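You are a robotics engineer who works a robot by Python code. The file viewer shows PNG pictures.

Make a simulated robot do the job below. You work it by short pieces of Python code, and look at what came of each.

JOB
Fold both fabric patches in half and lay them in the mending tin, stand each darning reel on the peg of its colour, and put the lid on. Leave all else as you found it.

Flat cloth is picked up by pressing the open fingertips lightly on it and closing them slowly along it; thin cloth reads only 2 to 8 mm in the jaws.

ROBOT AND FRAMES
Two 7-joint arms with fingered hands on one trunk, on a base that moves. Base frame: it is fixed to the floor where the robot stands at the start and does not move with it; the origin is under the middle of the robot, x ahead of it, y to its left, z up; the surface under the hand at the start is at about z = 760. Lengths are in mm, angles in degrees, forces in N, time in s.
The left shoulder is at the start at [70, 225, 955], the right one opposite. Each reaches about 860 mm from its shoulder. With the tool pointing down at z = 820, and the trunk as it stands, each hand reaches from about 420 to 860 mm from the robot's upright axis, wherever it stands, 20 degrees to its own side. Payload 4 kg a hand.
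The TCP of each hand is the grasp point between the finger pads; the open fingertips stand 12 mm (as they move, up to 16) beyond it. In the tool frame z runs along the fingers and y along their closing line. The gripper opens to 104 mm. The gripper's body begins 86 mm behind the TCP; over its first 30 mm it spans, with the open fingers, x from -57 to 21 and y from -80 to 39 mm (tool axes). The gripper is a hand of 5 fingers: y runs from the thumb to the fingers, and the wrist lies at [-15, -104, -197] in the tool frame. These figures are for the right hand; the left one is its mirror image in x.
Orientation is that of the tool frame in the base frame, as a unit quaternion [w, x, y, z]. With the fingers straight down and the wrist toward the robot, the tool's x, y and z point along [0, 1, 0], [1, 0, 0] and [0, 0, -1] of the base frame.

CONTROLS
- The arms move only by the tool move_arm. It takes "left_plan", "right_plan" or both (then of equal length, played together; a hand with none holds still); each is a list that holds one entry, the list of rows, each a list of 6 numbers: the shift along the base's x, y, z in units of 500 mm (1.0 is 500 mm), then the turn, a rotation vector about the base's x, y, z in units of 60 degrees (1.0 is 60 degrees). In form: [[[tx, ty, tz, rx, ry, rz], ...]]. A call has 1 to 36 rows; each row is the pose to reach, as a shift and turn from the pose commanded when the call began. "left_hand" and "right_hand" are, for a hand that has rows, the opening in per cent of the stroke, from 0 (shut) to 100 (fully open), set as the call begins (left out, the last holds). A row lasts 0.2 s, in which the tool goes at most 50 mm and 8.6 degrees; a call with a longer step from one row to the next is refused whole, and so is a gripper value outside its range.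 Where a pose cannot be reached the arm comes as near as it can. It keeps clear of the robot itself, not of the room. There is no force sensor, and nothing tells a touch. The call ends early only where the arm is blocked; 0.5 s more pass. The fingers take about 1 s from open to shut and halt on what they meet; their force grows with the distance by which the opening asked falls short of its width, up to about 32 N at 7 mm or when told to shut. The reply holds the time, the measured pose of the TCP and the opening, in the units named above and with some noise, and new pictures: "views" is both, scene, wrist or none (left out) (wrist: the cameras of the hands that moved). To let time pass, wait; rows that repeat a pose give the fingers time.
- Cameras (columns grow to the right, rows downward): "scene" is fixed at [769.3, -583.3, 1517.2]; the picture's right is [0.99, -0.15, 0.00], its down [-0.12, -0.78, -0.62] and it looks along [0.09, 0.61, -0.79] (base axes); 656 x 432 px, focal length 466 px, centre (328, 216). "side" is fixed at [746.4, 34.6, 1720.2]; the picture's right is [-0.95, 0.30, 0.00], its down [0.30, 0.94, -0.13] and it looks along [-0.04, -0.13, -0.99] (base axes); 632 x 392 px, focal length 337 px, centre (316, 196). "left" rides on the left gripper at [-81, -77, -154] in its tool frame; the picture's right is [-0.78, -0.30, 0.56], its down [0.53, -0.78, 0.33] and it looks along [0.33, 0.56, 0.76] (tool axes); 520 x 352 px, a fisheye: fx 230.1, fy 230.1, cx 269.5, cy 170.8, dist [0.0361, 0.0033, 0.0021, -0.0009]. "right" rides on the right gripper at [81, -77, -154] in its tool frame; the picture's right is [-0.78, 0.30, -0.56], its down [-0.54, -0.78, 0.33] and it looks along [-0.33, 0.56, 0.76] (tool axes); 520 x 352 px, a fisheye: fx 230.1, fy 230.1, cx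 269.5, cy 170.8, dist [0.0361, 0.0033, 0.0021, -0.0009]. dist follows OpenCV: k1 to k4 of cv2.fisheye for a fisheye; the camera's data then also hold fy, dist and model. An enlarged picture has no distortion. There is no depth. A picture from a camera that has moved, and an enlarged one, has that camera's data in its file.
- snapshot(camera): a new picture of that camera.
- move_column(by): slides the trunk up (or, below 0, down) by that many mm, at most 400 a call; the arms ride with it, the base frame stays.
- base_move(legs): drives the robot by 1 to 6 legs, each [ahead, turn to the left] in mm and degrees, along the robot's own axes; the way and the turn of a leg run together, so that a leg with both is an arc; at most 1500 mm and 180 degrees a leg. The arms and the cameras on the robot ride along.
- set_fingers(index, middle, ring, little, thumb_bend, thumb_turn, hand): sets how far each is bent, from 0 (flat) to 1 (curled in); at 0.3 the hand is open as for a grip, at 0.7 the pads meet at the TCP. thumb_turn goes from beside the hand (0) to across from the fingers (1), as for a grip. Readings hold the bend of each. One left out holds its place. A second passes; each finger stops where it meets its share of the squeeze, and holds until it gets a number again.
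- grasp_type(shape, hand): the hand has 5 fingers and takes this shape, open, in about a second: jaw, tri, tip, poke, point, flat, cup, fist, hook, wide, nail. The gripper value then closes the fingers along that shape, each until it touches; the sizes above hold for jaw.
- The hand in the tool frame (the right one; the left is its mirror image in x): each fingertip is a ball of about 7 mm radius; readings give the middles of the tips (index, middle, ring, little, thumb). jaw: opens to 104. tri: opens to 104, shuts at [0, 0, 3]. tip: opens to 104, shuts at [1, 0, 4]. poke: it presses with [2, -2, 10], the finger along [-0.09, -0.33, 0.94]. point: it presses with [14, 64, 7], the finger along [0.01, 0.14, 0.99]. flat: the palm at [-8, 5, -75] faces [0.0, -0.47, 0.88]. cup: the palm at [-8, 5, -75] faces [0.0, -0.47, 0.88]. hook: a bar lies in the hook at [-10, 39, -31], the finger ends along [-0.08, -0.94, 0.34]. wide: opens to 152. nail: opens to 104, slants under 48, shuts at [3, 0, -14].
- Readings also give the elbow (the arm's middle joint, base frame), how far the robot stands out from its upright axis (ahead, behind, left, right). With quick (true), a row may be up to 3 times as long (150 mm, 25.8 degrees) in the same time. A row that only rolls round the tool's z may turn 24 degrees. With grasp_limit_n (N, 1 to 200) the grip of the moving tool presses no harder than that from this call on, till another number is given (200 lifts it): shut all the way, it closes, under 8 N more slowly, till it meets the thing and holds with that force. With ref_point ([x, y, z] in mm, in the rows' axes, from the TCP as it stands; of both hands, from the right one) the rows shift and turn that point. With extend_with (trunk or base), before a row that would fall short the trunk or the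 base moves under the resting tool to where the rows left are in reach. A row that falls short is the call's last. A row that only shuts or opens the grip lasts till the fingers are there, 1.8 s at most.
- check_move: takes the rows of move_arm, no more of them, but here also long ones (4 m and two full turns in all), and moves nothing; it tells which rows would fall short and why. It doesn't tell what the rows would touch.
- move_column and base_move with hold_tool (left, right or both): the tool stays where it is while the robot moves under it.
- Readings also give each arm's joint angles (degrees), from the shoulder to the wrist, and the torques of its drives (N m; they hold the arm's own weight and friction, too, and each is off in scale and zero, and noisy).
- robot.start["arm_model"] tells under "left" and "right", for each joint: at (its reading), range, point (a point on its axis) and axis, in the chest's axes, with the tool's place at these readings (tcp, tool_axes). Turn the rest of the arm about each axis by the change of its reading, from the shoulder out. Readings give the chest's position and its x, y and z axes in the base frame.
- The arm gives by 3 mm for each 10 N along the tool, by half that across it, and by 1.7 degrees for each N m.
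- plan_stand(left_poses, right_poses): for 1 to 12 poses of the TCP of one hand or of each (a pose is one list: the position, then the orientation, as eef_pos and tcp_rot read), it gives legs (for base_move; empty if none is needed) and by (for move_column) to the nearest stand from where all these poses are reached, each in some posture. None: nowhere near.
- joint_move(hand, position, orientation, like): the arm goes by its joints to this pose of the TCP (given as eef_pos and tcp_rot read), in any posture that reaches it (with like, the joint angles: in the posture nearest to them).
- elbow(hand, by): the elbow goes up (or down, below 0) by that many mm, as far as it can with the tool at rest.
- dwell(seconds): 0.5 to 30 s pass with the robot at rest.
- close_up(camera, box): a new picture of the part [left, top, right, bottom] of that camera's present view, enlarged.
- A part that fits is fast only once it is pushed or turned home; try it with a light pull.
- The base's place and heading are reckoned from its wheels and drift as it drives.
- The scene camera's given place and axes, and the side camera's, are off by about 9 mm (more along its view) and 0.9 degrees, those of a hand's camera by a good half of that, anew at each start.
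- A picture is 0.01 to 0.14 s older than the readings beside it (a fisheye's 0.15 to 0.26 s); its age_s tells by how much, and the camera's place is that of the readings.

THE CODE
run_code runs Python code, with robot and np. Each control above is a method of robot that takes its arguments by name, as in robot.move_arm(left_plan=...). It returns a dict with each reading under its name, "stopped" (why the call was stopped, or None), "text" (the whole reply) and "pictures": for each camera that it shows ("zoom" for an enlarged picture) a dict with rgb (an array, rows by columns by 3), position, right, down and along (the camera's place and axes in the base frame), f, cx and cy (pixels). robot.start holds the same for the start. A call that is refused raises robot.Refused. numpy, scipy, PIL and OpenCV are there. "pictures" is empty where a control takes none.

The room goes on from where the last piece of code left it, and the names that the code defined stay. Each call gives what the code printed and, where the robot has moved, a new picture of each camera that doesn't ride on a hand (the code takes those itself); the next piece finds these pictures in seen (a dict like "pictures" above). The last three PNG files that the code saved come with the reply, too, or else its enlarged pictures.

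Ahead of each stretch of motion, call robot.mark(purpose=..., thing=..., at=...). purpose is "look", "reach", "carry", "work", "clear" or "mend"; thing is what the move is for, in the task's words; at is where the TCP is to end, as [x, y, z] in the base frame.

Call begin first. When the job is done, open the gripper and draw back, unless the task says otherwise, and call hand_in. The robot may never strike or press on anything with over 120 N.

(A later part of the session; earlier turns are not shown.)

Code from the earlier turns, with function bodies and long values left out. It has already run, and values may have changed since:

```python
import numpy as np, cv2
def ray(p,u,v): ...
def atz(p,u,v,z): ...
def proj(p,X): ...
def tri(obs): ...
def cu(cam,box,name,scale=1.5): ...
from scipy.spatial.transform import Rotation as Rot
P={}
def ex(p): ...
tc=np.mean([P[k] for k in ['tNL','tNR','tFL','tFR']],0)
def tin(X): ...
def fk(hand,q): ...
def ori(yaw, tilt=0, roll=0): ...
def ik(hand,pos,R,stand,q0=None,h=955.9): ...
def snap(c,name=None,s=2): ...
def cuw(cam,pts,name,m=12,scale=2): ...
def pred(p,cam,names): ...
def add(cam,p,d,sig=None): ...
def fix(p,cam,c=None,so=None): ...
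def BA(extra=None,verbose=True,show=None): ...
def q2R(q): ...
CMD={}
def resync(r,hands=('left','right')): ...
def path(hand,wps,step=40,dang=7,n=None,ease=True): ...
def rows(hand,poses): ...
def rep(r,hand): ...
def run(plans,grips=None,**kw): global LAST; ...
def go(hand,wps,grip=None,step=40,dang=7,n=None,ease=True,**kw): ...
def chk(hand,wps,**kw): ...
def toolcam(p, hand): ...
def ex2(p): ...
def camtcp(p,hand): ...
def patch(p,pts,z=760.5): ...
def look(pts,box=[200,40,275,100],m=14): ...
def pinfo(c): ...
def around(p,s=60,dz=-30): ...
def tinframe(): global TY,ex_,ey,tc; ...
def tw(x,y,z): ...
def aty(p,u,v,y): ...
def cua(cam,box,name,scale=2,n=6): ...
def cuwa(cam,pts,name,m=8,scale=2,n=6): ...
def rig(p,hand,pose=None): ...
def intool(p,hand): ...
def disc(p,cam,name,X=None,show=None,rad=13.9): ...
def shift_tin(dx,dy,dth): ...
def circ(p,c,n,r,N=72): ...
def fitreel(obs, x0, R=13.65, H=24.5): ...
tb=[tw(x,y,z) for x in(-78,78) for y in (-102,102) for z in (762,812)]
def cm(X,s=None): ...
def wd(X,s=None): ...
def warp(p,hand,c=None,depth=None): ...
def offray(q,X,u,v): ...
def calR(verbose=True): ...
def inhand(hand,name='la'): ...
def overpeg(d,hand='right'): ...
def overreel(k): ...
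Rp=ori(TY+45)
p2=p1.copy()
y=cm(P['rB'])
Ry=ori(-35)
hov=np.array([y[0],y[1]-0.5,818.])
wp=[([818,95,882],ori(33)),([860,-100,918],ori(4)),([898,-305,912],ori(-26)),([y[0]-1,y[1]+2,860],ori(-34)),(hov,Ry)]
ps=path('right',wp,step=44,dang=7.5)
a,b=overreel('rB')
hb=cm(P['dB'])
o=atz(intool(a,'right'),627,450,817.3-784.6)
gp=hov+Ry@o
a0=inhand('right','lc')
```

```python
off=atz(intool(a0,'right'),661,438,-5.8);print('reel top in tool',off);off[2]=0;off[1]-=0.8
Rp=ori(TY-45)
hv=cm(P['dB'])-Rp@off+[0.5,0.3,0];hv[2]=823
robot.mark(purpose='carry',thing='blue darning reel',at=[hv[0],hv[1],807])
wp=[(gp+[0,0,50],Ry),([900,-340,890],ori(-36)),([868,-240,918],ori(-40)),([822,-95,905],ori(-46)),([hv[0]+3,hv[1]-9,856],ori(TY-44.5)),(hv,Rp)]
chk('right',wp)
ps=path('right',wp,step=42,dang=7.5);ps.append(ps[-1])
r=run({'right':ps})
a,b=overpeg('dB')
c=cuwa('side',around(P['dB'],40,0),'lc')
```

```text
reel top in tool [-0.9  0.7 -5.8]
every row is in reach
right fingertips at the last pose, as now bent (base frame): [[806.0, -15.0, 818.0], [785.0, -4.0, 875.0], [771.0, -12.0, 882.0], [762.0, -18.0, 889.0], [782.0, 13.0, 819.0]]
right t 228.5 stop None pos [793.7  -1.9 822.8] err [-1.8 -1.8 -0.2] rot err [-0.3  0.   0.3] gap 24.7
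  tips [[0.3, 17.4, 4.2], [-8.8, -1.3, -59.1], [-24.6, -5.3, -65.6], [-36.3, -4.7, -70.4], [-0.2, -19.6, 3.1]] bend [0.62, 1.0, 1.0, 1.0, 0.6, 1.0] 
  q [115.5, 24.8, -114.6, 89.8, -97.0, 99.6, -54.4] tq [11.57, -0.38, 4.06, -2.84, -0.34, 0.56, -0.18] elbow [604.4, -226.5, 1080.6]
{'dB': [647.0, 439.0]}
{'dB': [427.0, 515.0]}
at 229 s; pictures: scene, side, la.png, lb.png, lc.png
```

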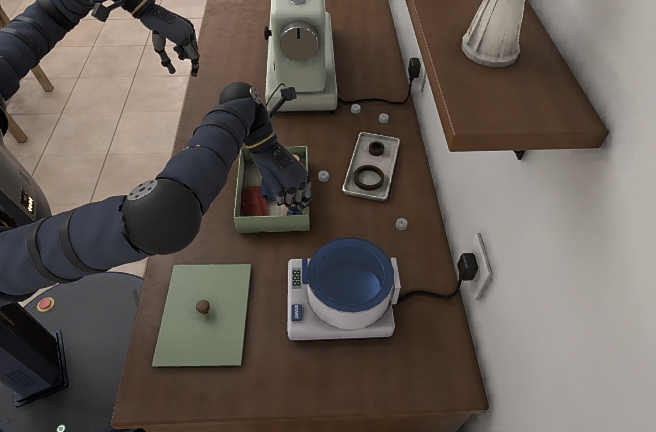

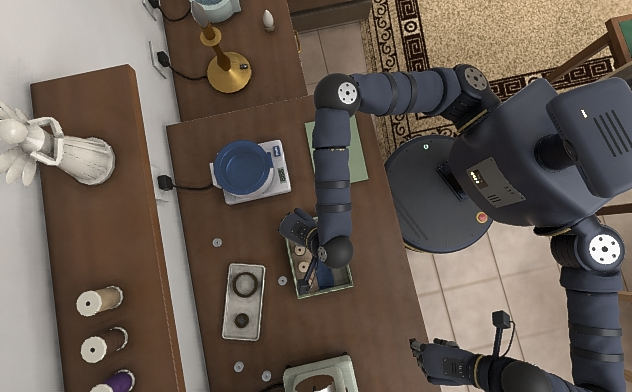

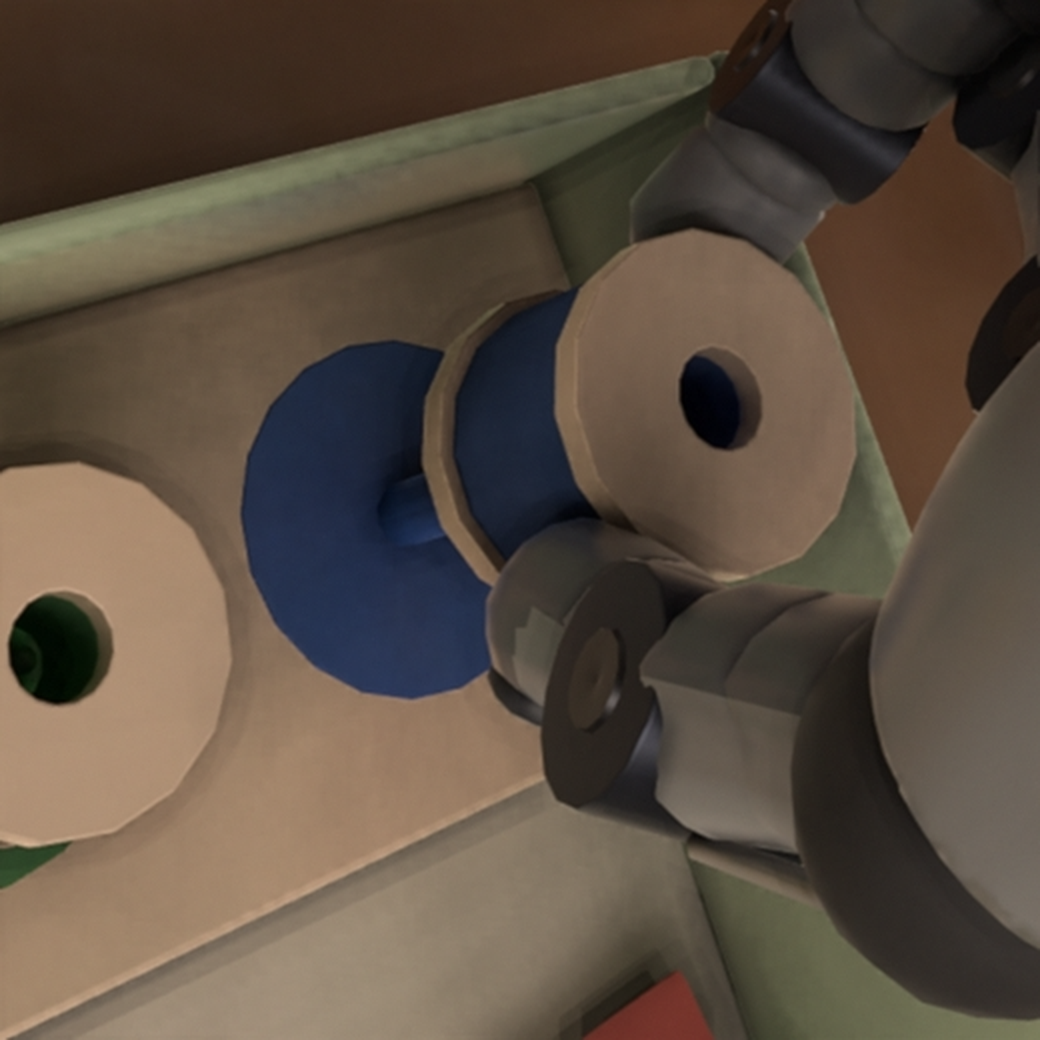

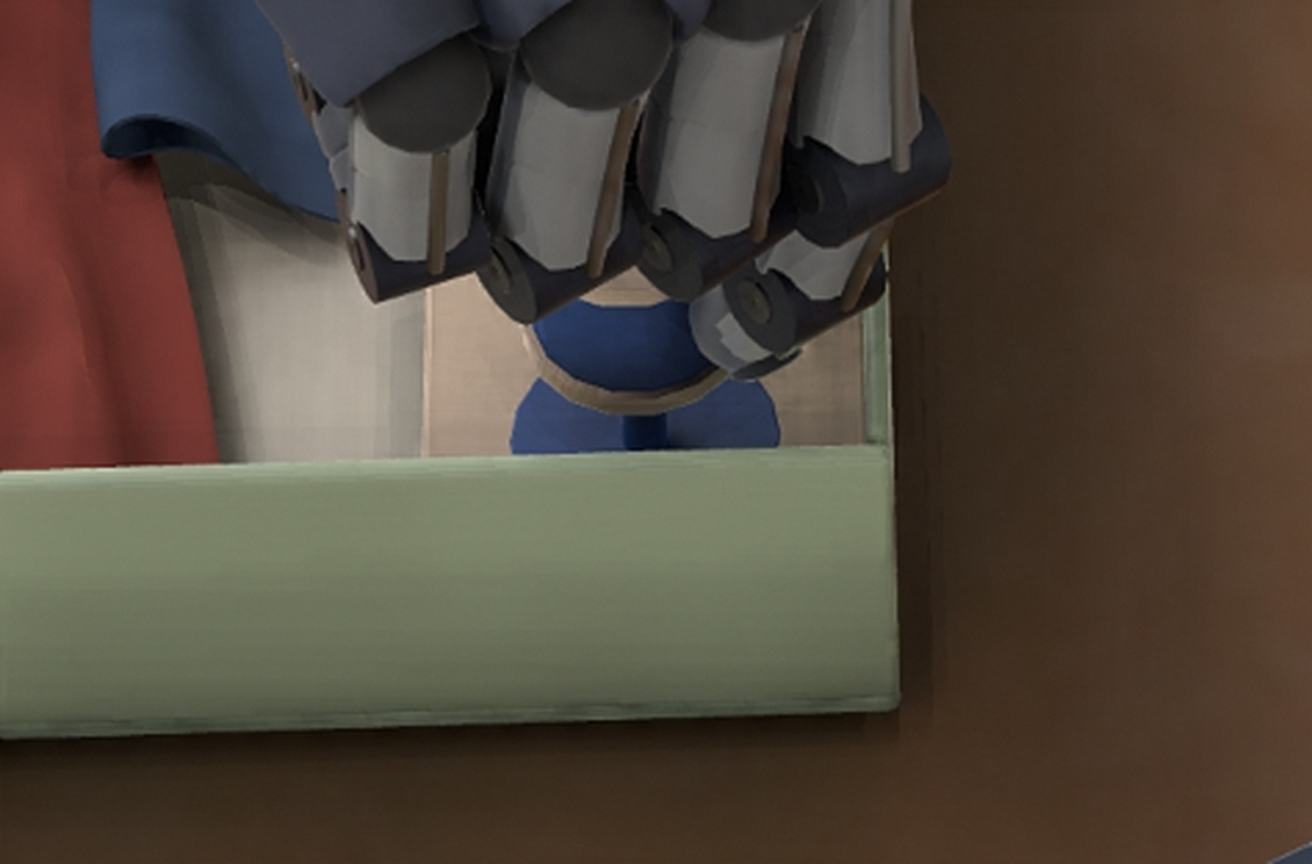

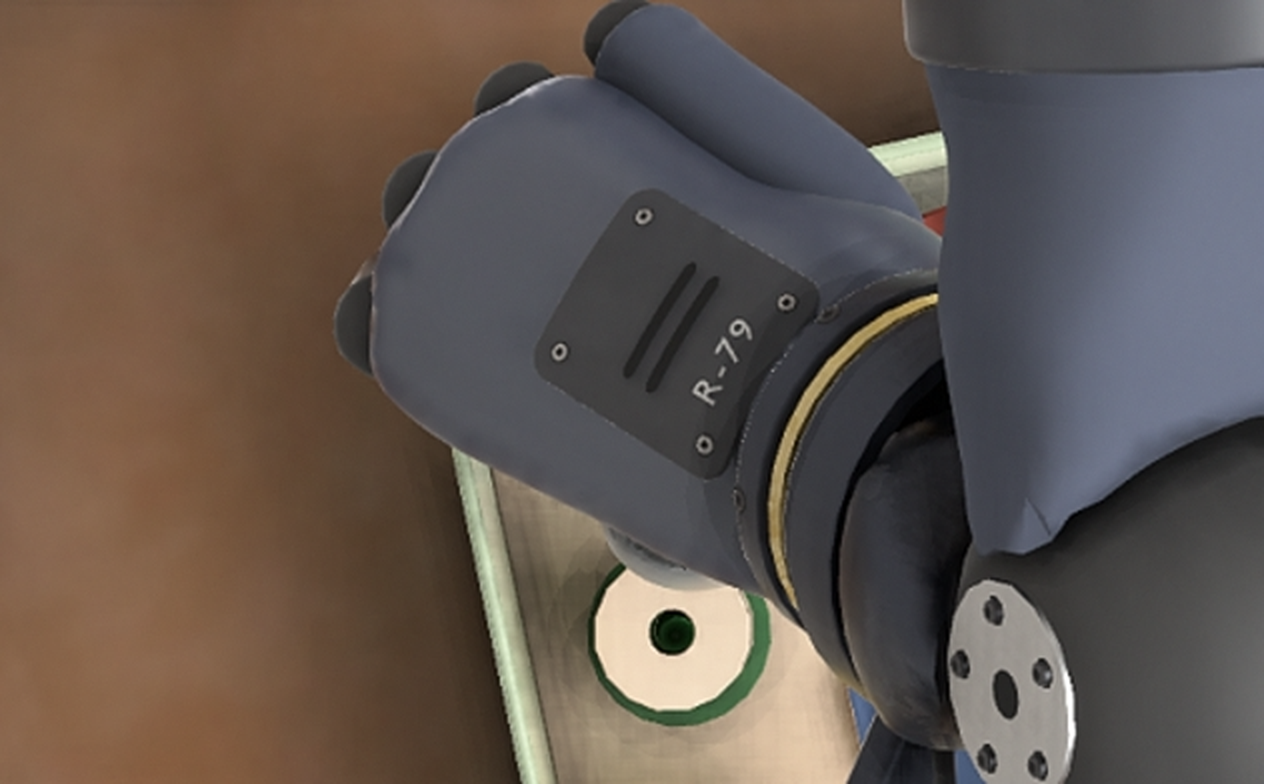

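```python
Bq=fix(b,'scene');Ar=fix(rig(a,'right'),'right')
C,rad,inl,uv=disc(rig(a,'right'),'right','dB',X=atz(Ar,402,517,778.8),rad=16.5);print('disc by hand cam',C-P['dB'],rad,inl,uv)
for z in (827,828,829): print(z,'hand rel disc',atz(Ar,721,398,z)-C)
print('in tool',atz(intool(a,'right'),721,398,-5.8))
Ar2=dict(Ar);Ar2['position']=Ar['position']-(C-P['dB'])
bot,n=fitreel([(Bq,0,[(632,415),(590,409),(680,407),(545,382),(524,340)]),(Bq,21.8,[(632,307),(590,303)]),
  (Ar2,24.5,[(680,392),(762,403),(713,346),(728,450)],4.05),(Ar2,24.5,[(856,420),(695,229),(578,360),(735,578),(820,550),(800,285)]),(Ar2,0,[(423,440),(425,405),(440,525),(470,565),(445,355),(505,300)])],P['dB']+[0,0,25]);print(bot-P['dB'])
```

```text
disc by hand cam [1.  2.4 0. ] 16.663780403628714 0.7222222222222222 [403.5 515. ]
827 hand rel disc [ 0.4 -3.3 48.2]
828 hand rel disc [ 0.4 -2.5 49.2]
829 hand rel disc [ 0.5 -1.7 50.2]
in tool [-0.3  0.6 -5.8]
bottom [794.   -1.7 803.4] top [794.   -2.1 827.9] tilt deg [ 0.1 -1. ] rms 0.38
[ 0.1 -2.3 24.7]
at 229 s; pictures: none, as the robot has not moved
```

```python
p1=hv+[-0.2,2.2,-3.5];p2=p1.copy();p2[2]=807
r=go('right',[(p1,Rp),(p2,Rp)],step=5.5)
a,b=overpeg('dB')
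```

```text
right t 229.7 stop None pos [794.6   0.7 806.5] err [-0.7 -1.4 -0.5] rot err [-0.3  0.1  0.3] gap 24.6
  tips [[0.3, 17.4, 4.2], [-8.8, -1.3, -59.1], [-24.6, -5.3, -65.6], [-36.3, -4.7, -70.4], [0.2, -19.0, 2.0]] bend [0.62, 1.0, 1.0, 1.0, 0.61, 1.0] 
  q [113.9, 24.2, -115.0, 89.6, -97.9, 98.6, -53.3] tq [11.63, -1.13, 3.99, -2.61, -0.34, 0.25, -0.06] elbow [611.3, -221.0, 1072.3]
{'dB': [646.0, 422.0]}
{'dB': [470.0, 492.0]}
at 230 s; pictures: scene, side, la.png, lb.png
```

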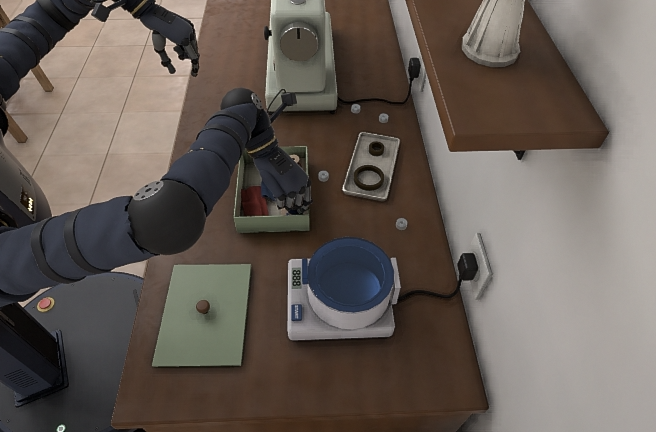

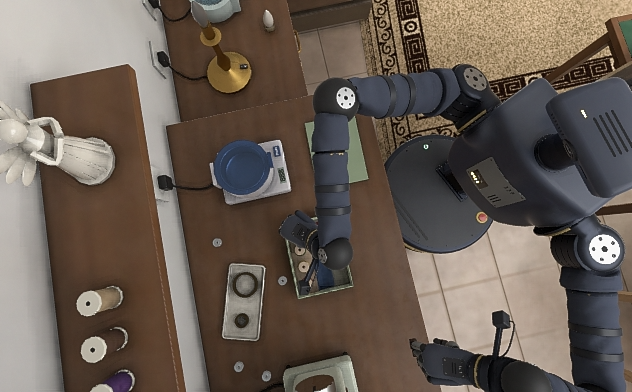

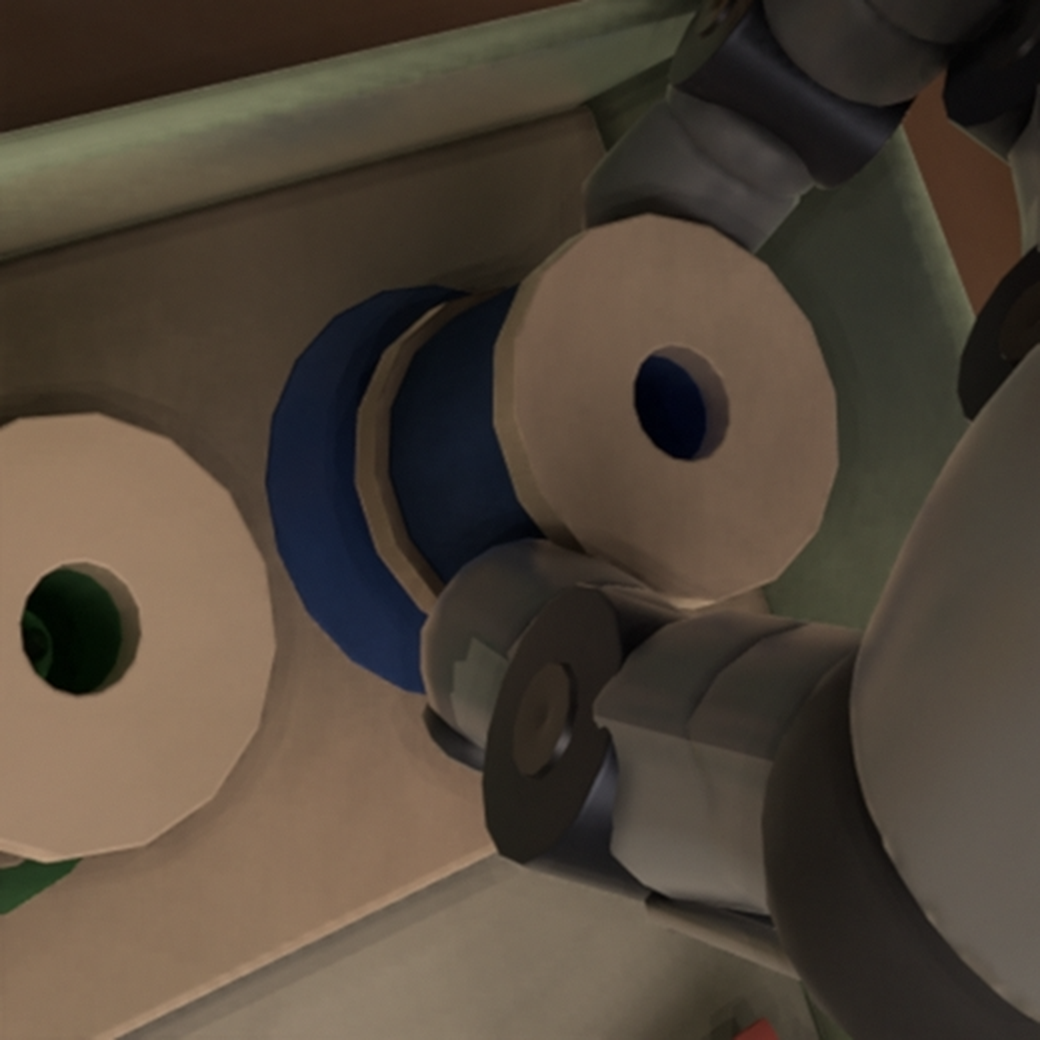

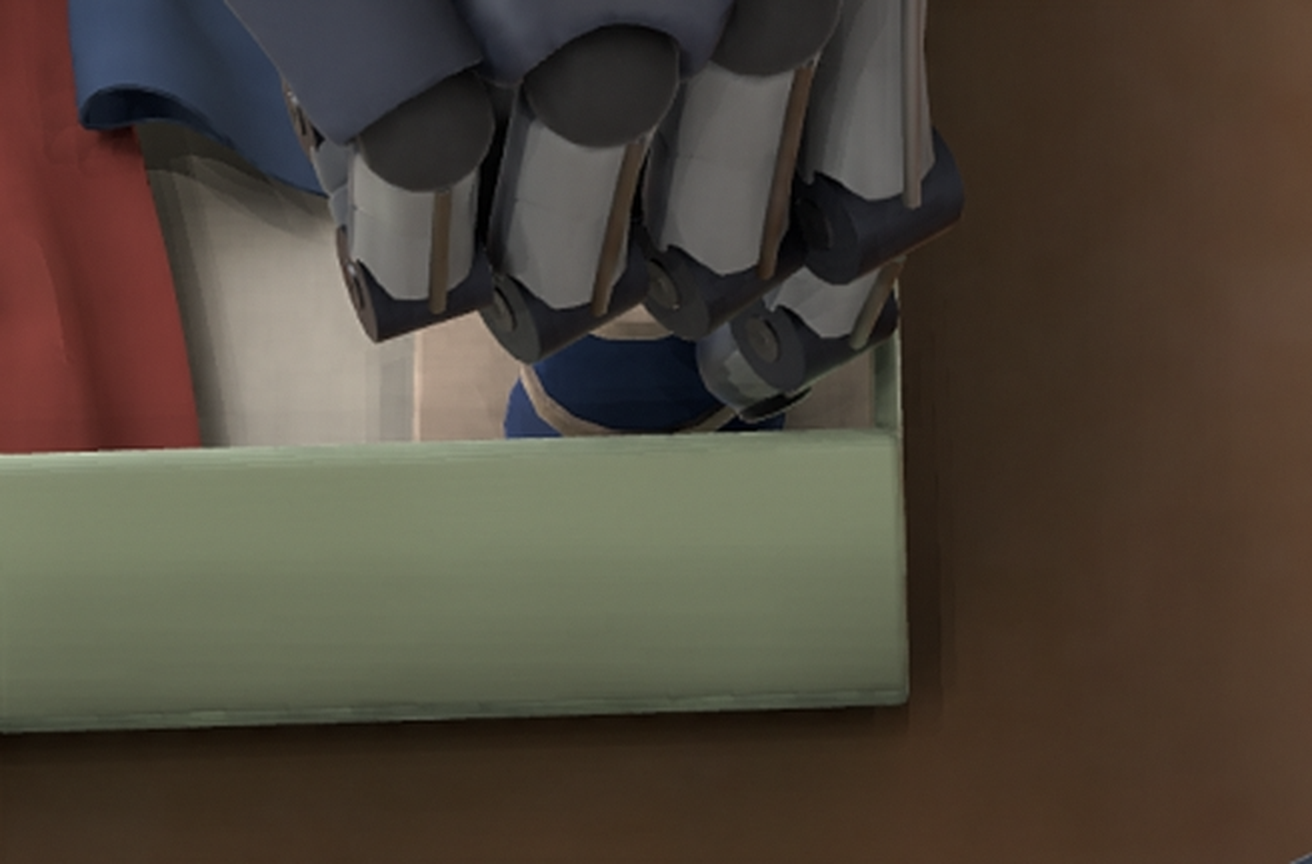

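```python
robot.mark(purpose='clear',thing='blue darning reel',at=[p2[0],p2[1],845])
p3=p2+Rp@[0,-2,0]
r=run({'right':[(p2+Rp@[0,-0.5,0],Rp),(p3,Rp),(p3,Rp)]},{'right':31})
a,b=overpeg('dB')
k=cuwa('scene',around(P['knob'],22,-10),'lc',m=2)
```

```text
right t 231.9 stop None pos [792.5   3.6 806.7] err [-1.5 -0.1 -0.3] rot err [-0.4 -0.   0.3] gap 33.6
  tips [[1.2, 22.7, 4.7], [-8.8, -1.3, -59.1], [-24.6, -5.3, -65.6], [-36.3, -4.7, -70.4], [-0.7, -22.8, 2.9]] bend [0.58, 1.0, 1.0, 1.0, 0.58, 1.0] 
  q [113.8, 23.9, -115.0, 89.7, -97.9, 98.7, -52.9] tq [10.78, -1.28, 3.31, -2.6, -0.31, 0.24, -0.09] elbow [609.6, -216.2, 1073.8]
{'dB': [646.0, 422.0]}
{'dB': [465.0, 490.0]}
at 232 s; pictures: scene, side, la.png, lb.png, lc.png
```

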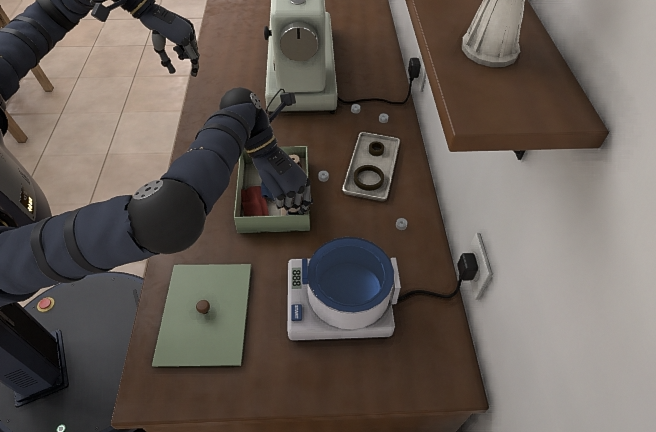

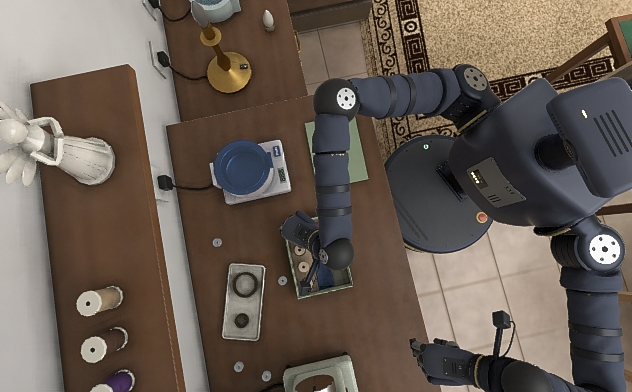

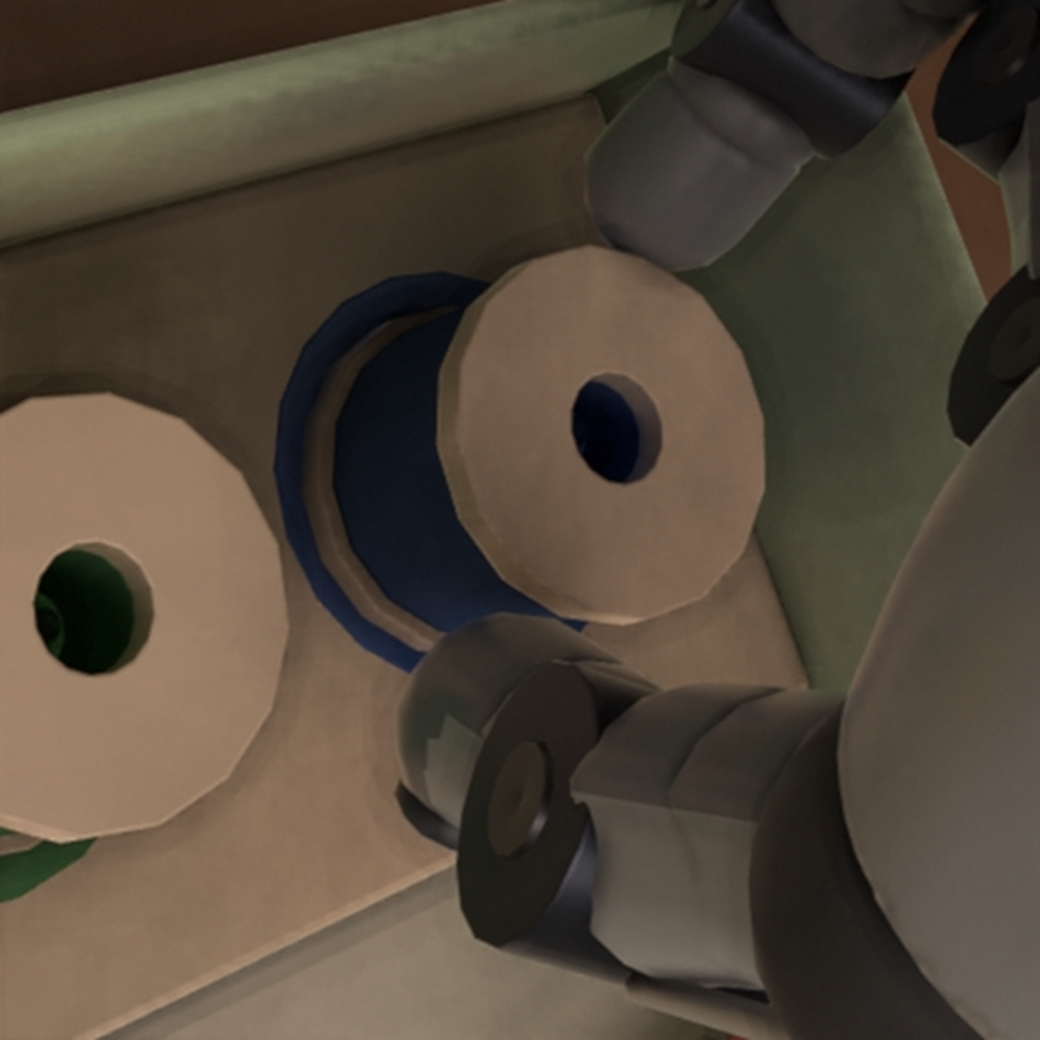

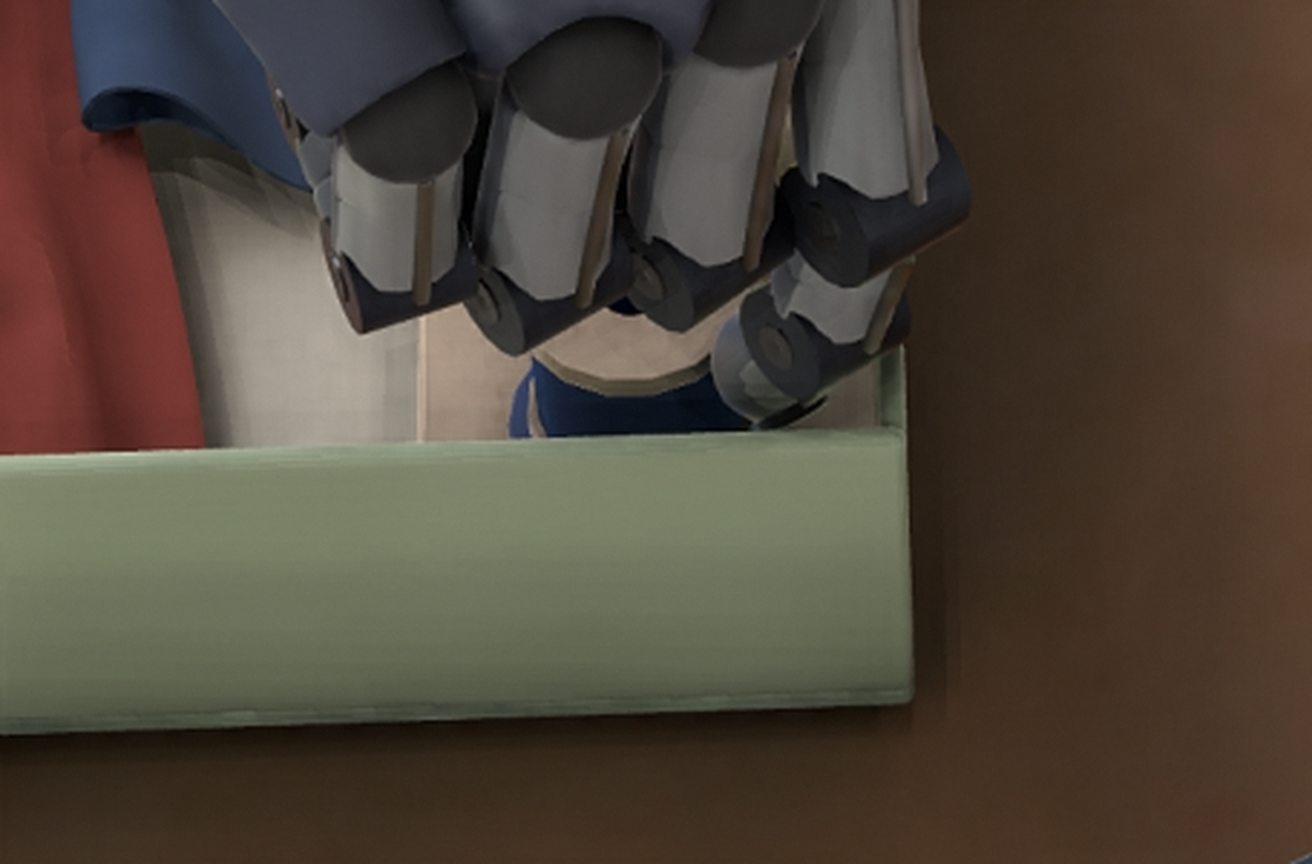

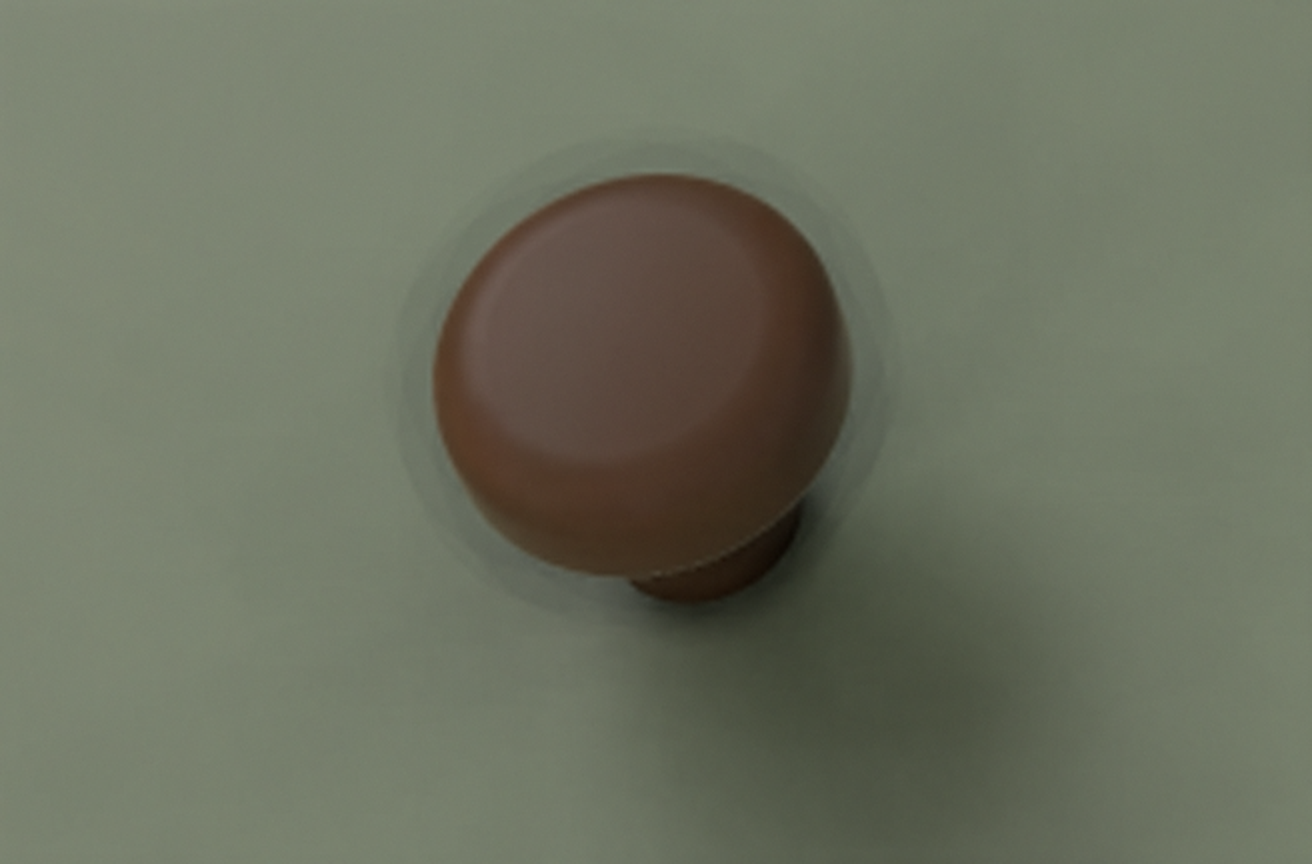

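```python
r=go('right',[(p3+[0,0,34],Rp)],step=20,ease=False)
kn=cm(P['knob']);Rl=ori(-35)
robot.mark(purpose='reach',thing='lid',at=[kn[0],kn[1],787])
r=robot.grasp_type(shape='tri',hand='left');LAST=r
print(r['left_eef_pos'],r['left_tcp_rot'],r['left_fingertips'],r['left_bend'],r['left_joint angles'],CMD['left'])
st=tuple(r['robot x, y, heading'])
for nm,pos in [('knob',kn),('tin',tc+[0,0,22])]:
    for y in (-50,-35,-20):
        q,e=ik('left',pos,ori(y),st,r['left_joint angles'],h=r['chest position'][2]);print(nm,y,np.round(q).tolist(),round(e,1))
c=cuwa('side',[P[k] for k in ['lFL','lFR','lNL','lNR']],'lc',m=5)
b=cuwa('scene',[P[k] for k in ['lFL','lFR','lNL','lNR']],'lb',m=5);pred(b,'scene',['lFL','lFR','lNL','lNR','knob'])
```

```text
right t 232.8 stop None pos [792.5   3.9 840. ] err [-1.5  0.2 -1. ] rot err [-0.3  0.1  0.3] gap 32.7
  tips [[-0.2, 22.8, 4.2], [-8.8, -4.1, -52.1], [-25.2, -6.9, -59.5], [-37.5, -6.9, -65.6], [0.5, -24.5, 2.8]] bend [0.57, 0.96, 0.98, 0.99, 0.57, 1.0] 
  q [116.7, 23.9, -113.3, 88.5, -95.9, 101.2, -55.5] tq [11.64, -0.5, 3.52, -2.78, -0.41, 0.41, -0.14] elbow [603.7, -223.4, 1092.1]
[580.7, 330.0, 919.1] [0.0, 0.807, 0.59, -0.002] [[-7.4, 57.1, 3.9], [8.3, 55.1, 5.3], [24.6, -6.8, -55.9], [36.7, -8.7, -62.9], [0.3, -58.6, 2.0]] [0.31, 0.33, 0.95, 0.96, 0.3, 0.97] [87.2, 56.1, -54.3, 116.1, 87.5, -86.6, 24.1] (array([580.7, 329.8, 918.8]), array([[ 0.3,  1. , -0. ],
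       [ 1. , -0.3, -0. ],
       [-0. , -0. , -1. ]]))
knob -50 [84.0, -21.0, -80.0, 79.0, 62.0, -70.0, 34.0] 0.0
knob -35 [91.0, -23.0, -86.0, 81.0, 61.0, -71.0, 55.0] 0.0
knob -20 [96.0, -23.0, -90.0, 83.0, 61.0, -74.0, 74.0] 15.9
tin -50 [84.0, 7.0, -67.0, 72.0, 81.0, -72.0, -6.0] 0.0
tin -35 [86.0, 8.0, -71.0, 78.0, 72.0, -72.0, 15.0] 0.0
tin -20 [87.0, 7.0, -73.0, 81.0, 63.0, -76.0, 35.0] 0.0
{'lFL': [1038.0, 40.0], 'lFR': [961.0, 816.0], 'lNL': [444.0, 45.0], 'lNR': [275.0, 822.0], 'knob': [666.0, 363.0]}
at 234 s; pictures: scene, side, lc.png, lb.png
```

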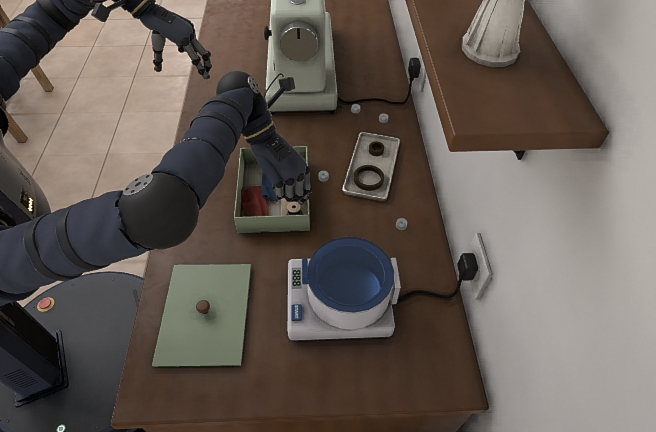

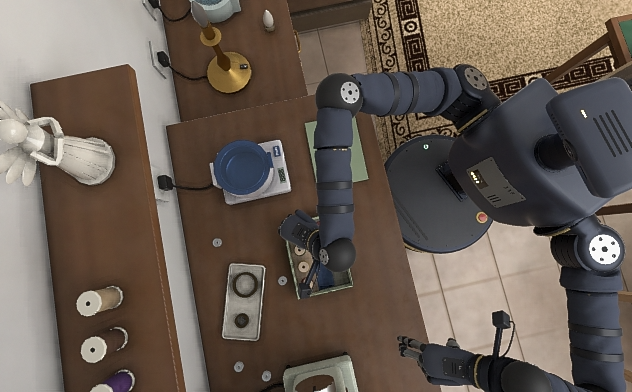

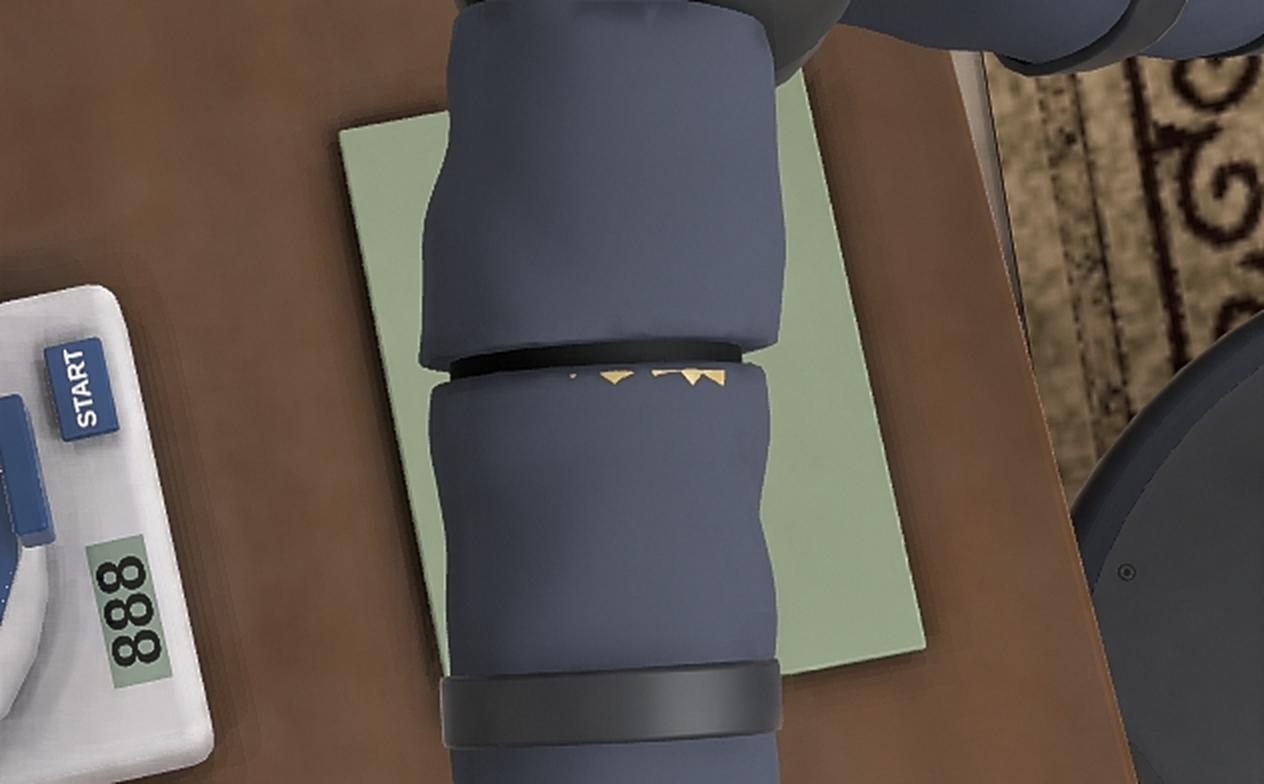

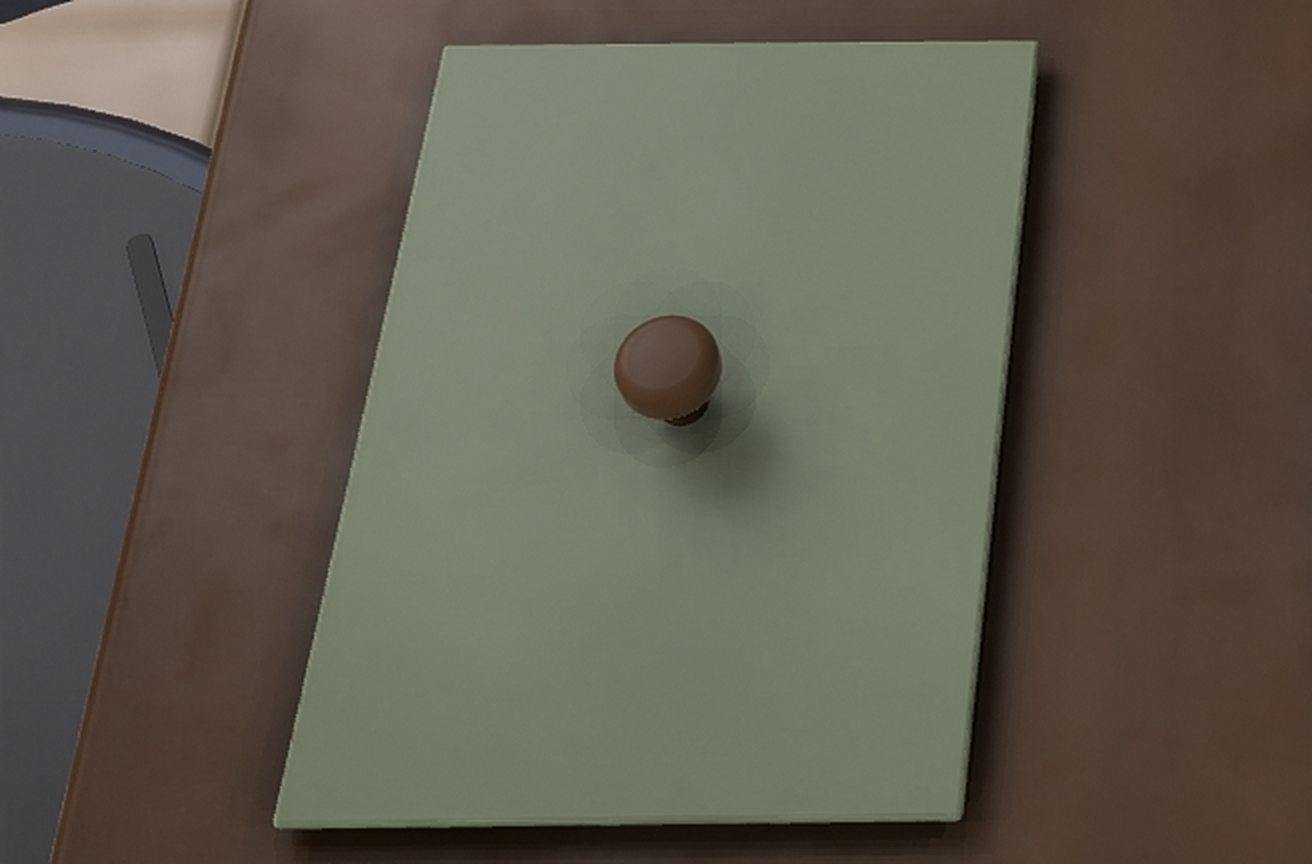

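```python
K=fix(k,'scene');lc0=np.mean([P[n] for n in ['lFL','lFR','lNL','lNR']],0)
for z in (788,789,790,791,792): print(z,atz(K,618,335,z)[:2]-lc0[:2])
for z in (783,785,787): print('head',z,atz(K,643,376,z)[:2]-lc0[:2])
print('stem',atz(K,703,510,768.3)[:2]-lc0[:2],'head dia',np.linalg.norm(atz(K,434,385,785)-atz(K,852,368,785)))
for y in (-55,-65):
    for nm,pos in [('knob',kn),('tin',tc+[0,0,22])]:
        q,e=ik('left',pos,ori(y),st,r['left_joint angles'],h=r['chest position'][2]);print(nm,y,np.round(q).tolist(),round(e,1))
CMD['left']=(np.array([581.3,329.7,919.0]),ori(17.6-35)) if False else CMD['left']
print(np.degrees(Rot.from_matrix(CMD['left'][1]@ori(-17.6).T).as_rotvec()))
Rl=ori(-60);kn=cm(lc0);hl=np.array([kn[0],kn[1],826.])-Rl@[0.5,0,0]
wl=[([590,230,915],ori(-27)),([605,-20,895],ori(-48)),([hl[0]-1,hl[1]+12,858],ori(-58.5)),(hl,Rl)]
wr=[([780,-50,895],ori(-47)),([715,-270,925],ori(-37)),([640,-480,915],ori(-30))]
pr_=path('right',wr,step=44);pl_=path('left',wl,step=42)
pl_=[CMD['left']]*5+pl_+[pl_[-1]];pr_=pr_+[pr_[-1]]*(len(pl_)-len(pr_));print(len(pl_))
print(robot.check_move(left_plan=rows('left',pl_),right_plan=rows('right',pr_))['text'])
```

```text
788 [-1.5  2. ]
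789 [-1.3  1.5]
790 [-1.1  0.9]
791 [-0.9  0.4]
792 [-0.7 -0.2]
head 783 [-1.   1.8]
head 785 [-0.6  0.7]
head 787 [-0.2 -0.4]
stem [-0.2  0.2] head dia 24.796512702870736
knob -55 [83.0, -21.0, -79.0, 78.0, 65.0, -68.0, 27.0] 0.0
tin -55 [84.0, 6.0, -66.0, 69.0, 84.0, -73.0, -13.0] 0.0
knob -65 [82.0, -21.0, -78.0, 76.0, 71.0, -66.0, 13.0] 0.0
tin -65 [84.0, 4.0, -64.0, 64.0, 88.0, -77.0, -26.0] 0.0
[-0.1  0.2 -0.1]
22
every row is in reach
left fingertips at the last pose, as now bent (base frame): [[634.0, -249.0, 822.0], [647.0, -239.0, 821.0], [631.0, -177.0, 882.0], [639.0, -170.0, 888.0], [583.0, -144.0, 824.0]]
right fingertips at the last pose, as now bent (base frame): [[659.0, -493.0, 910.0], [631.0, -486.0, 962.0], [620.0, -499.0, 969.0], [614.0, -508.0, 976.0], [618.0, -469.0, 911.0]]
at 234 s; pictures: scene, side
```

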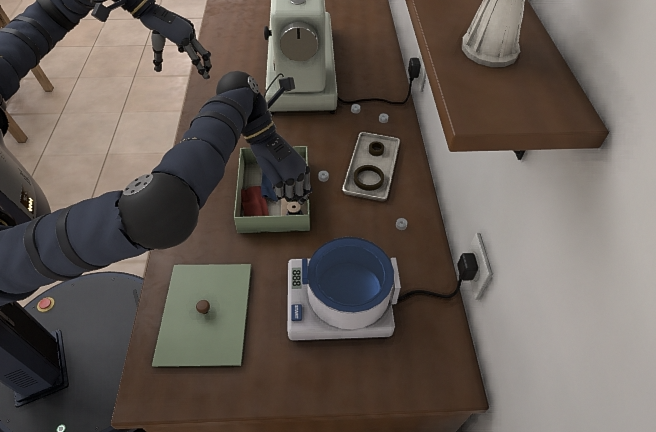

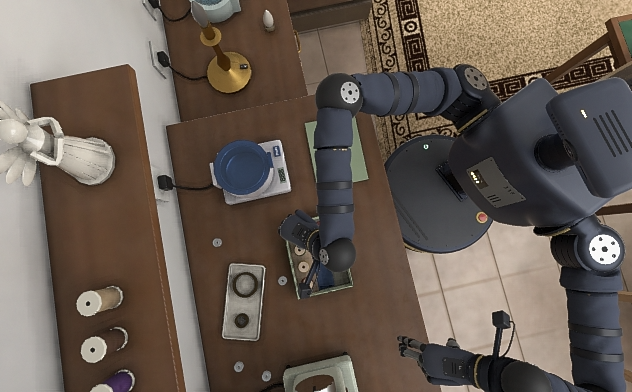

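```python
r=run({'left':pl_,'right':pr_},{'left':46})
t=wd(CMD['left'][0]);kc=np.array([lc0[0],lc0[1],786.5])
a=cuwa('left',around(kc,30,-8)+[t],'la',m=22,n=1);print(proj(fix(rig(a,'left'),'left'),kc),proj(fix(rig(a,'left'),'left'),kc+[0,0,6]))
cs=cuwa('side',tb,'lc',m=3)
bs=cuwa('scene',tb,'lb',m=3)
```

```text
left t 239.2 stop None pos [ 611.5 -195.7  825. ] err [-0.9 -1.  -1. ] rot err [-0.2 -0.2  0.1] gap 47.5
  tips [[-9.9, 30.5, 3.8], [9.0, 31.2, 4.0], [25.8, -6.3, -55.9], [36.2, -7.8, -61.0], [0.1, -32.3, 2.9]] bend [0.52, 0.52, 0.95, 0.96, 0.52, 1.0] 
  q [103.2, -19.6, -89.2, 78.3, 86.9, -54.6, 25.7] tq [13.55, 2.66, 8.6, -0.81, -0.43, 0.61, 0.01] elbow [485.2, 197.7, 1025.0]
right t 239.2 stop None pos [ 640.3 -480.8  913.5] err [ 0.3 -0.8 -1.5] rot err [-0.2  0.4  0.2] gap 32.1
  tips [[-0.2, 22.8, 4.2], [-7.7, -4.4, -48.3], [-25.7, -6.7, -55.2], [-34.8, -7.7, -62.6], [0.5, -24.5, 2.8]] bend [0.57, 0.93, 0.95, 0.96, 0.57, 1.0] 
  q [133.1, 111.1, -86.9, 115.9, -115.0, 108.7, -143.0] tq [0.22, -11.88, 3.45, -0.78, -0.18, -0.58, -0.06] elbow [323.6, -514.9, 888.6]
[459.1 421.9] [432.4 412.5]
at 239 s; pictures: scene, side, la.png, lc.png, lb.png
```

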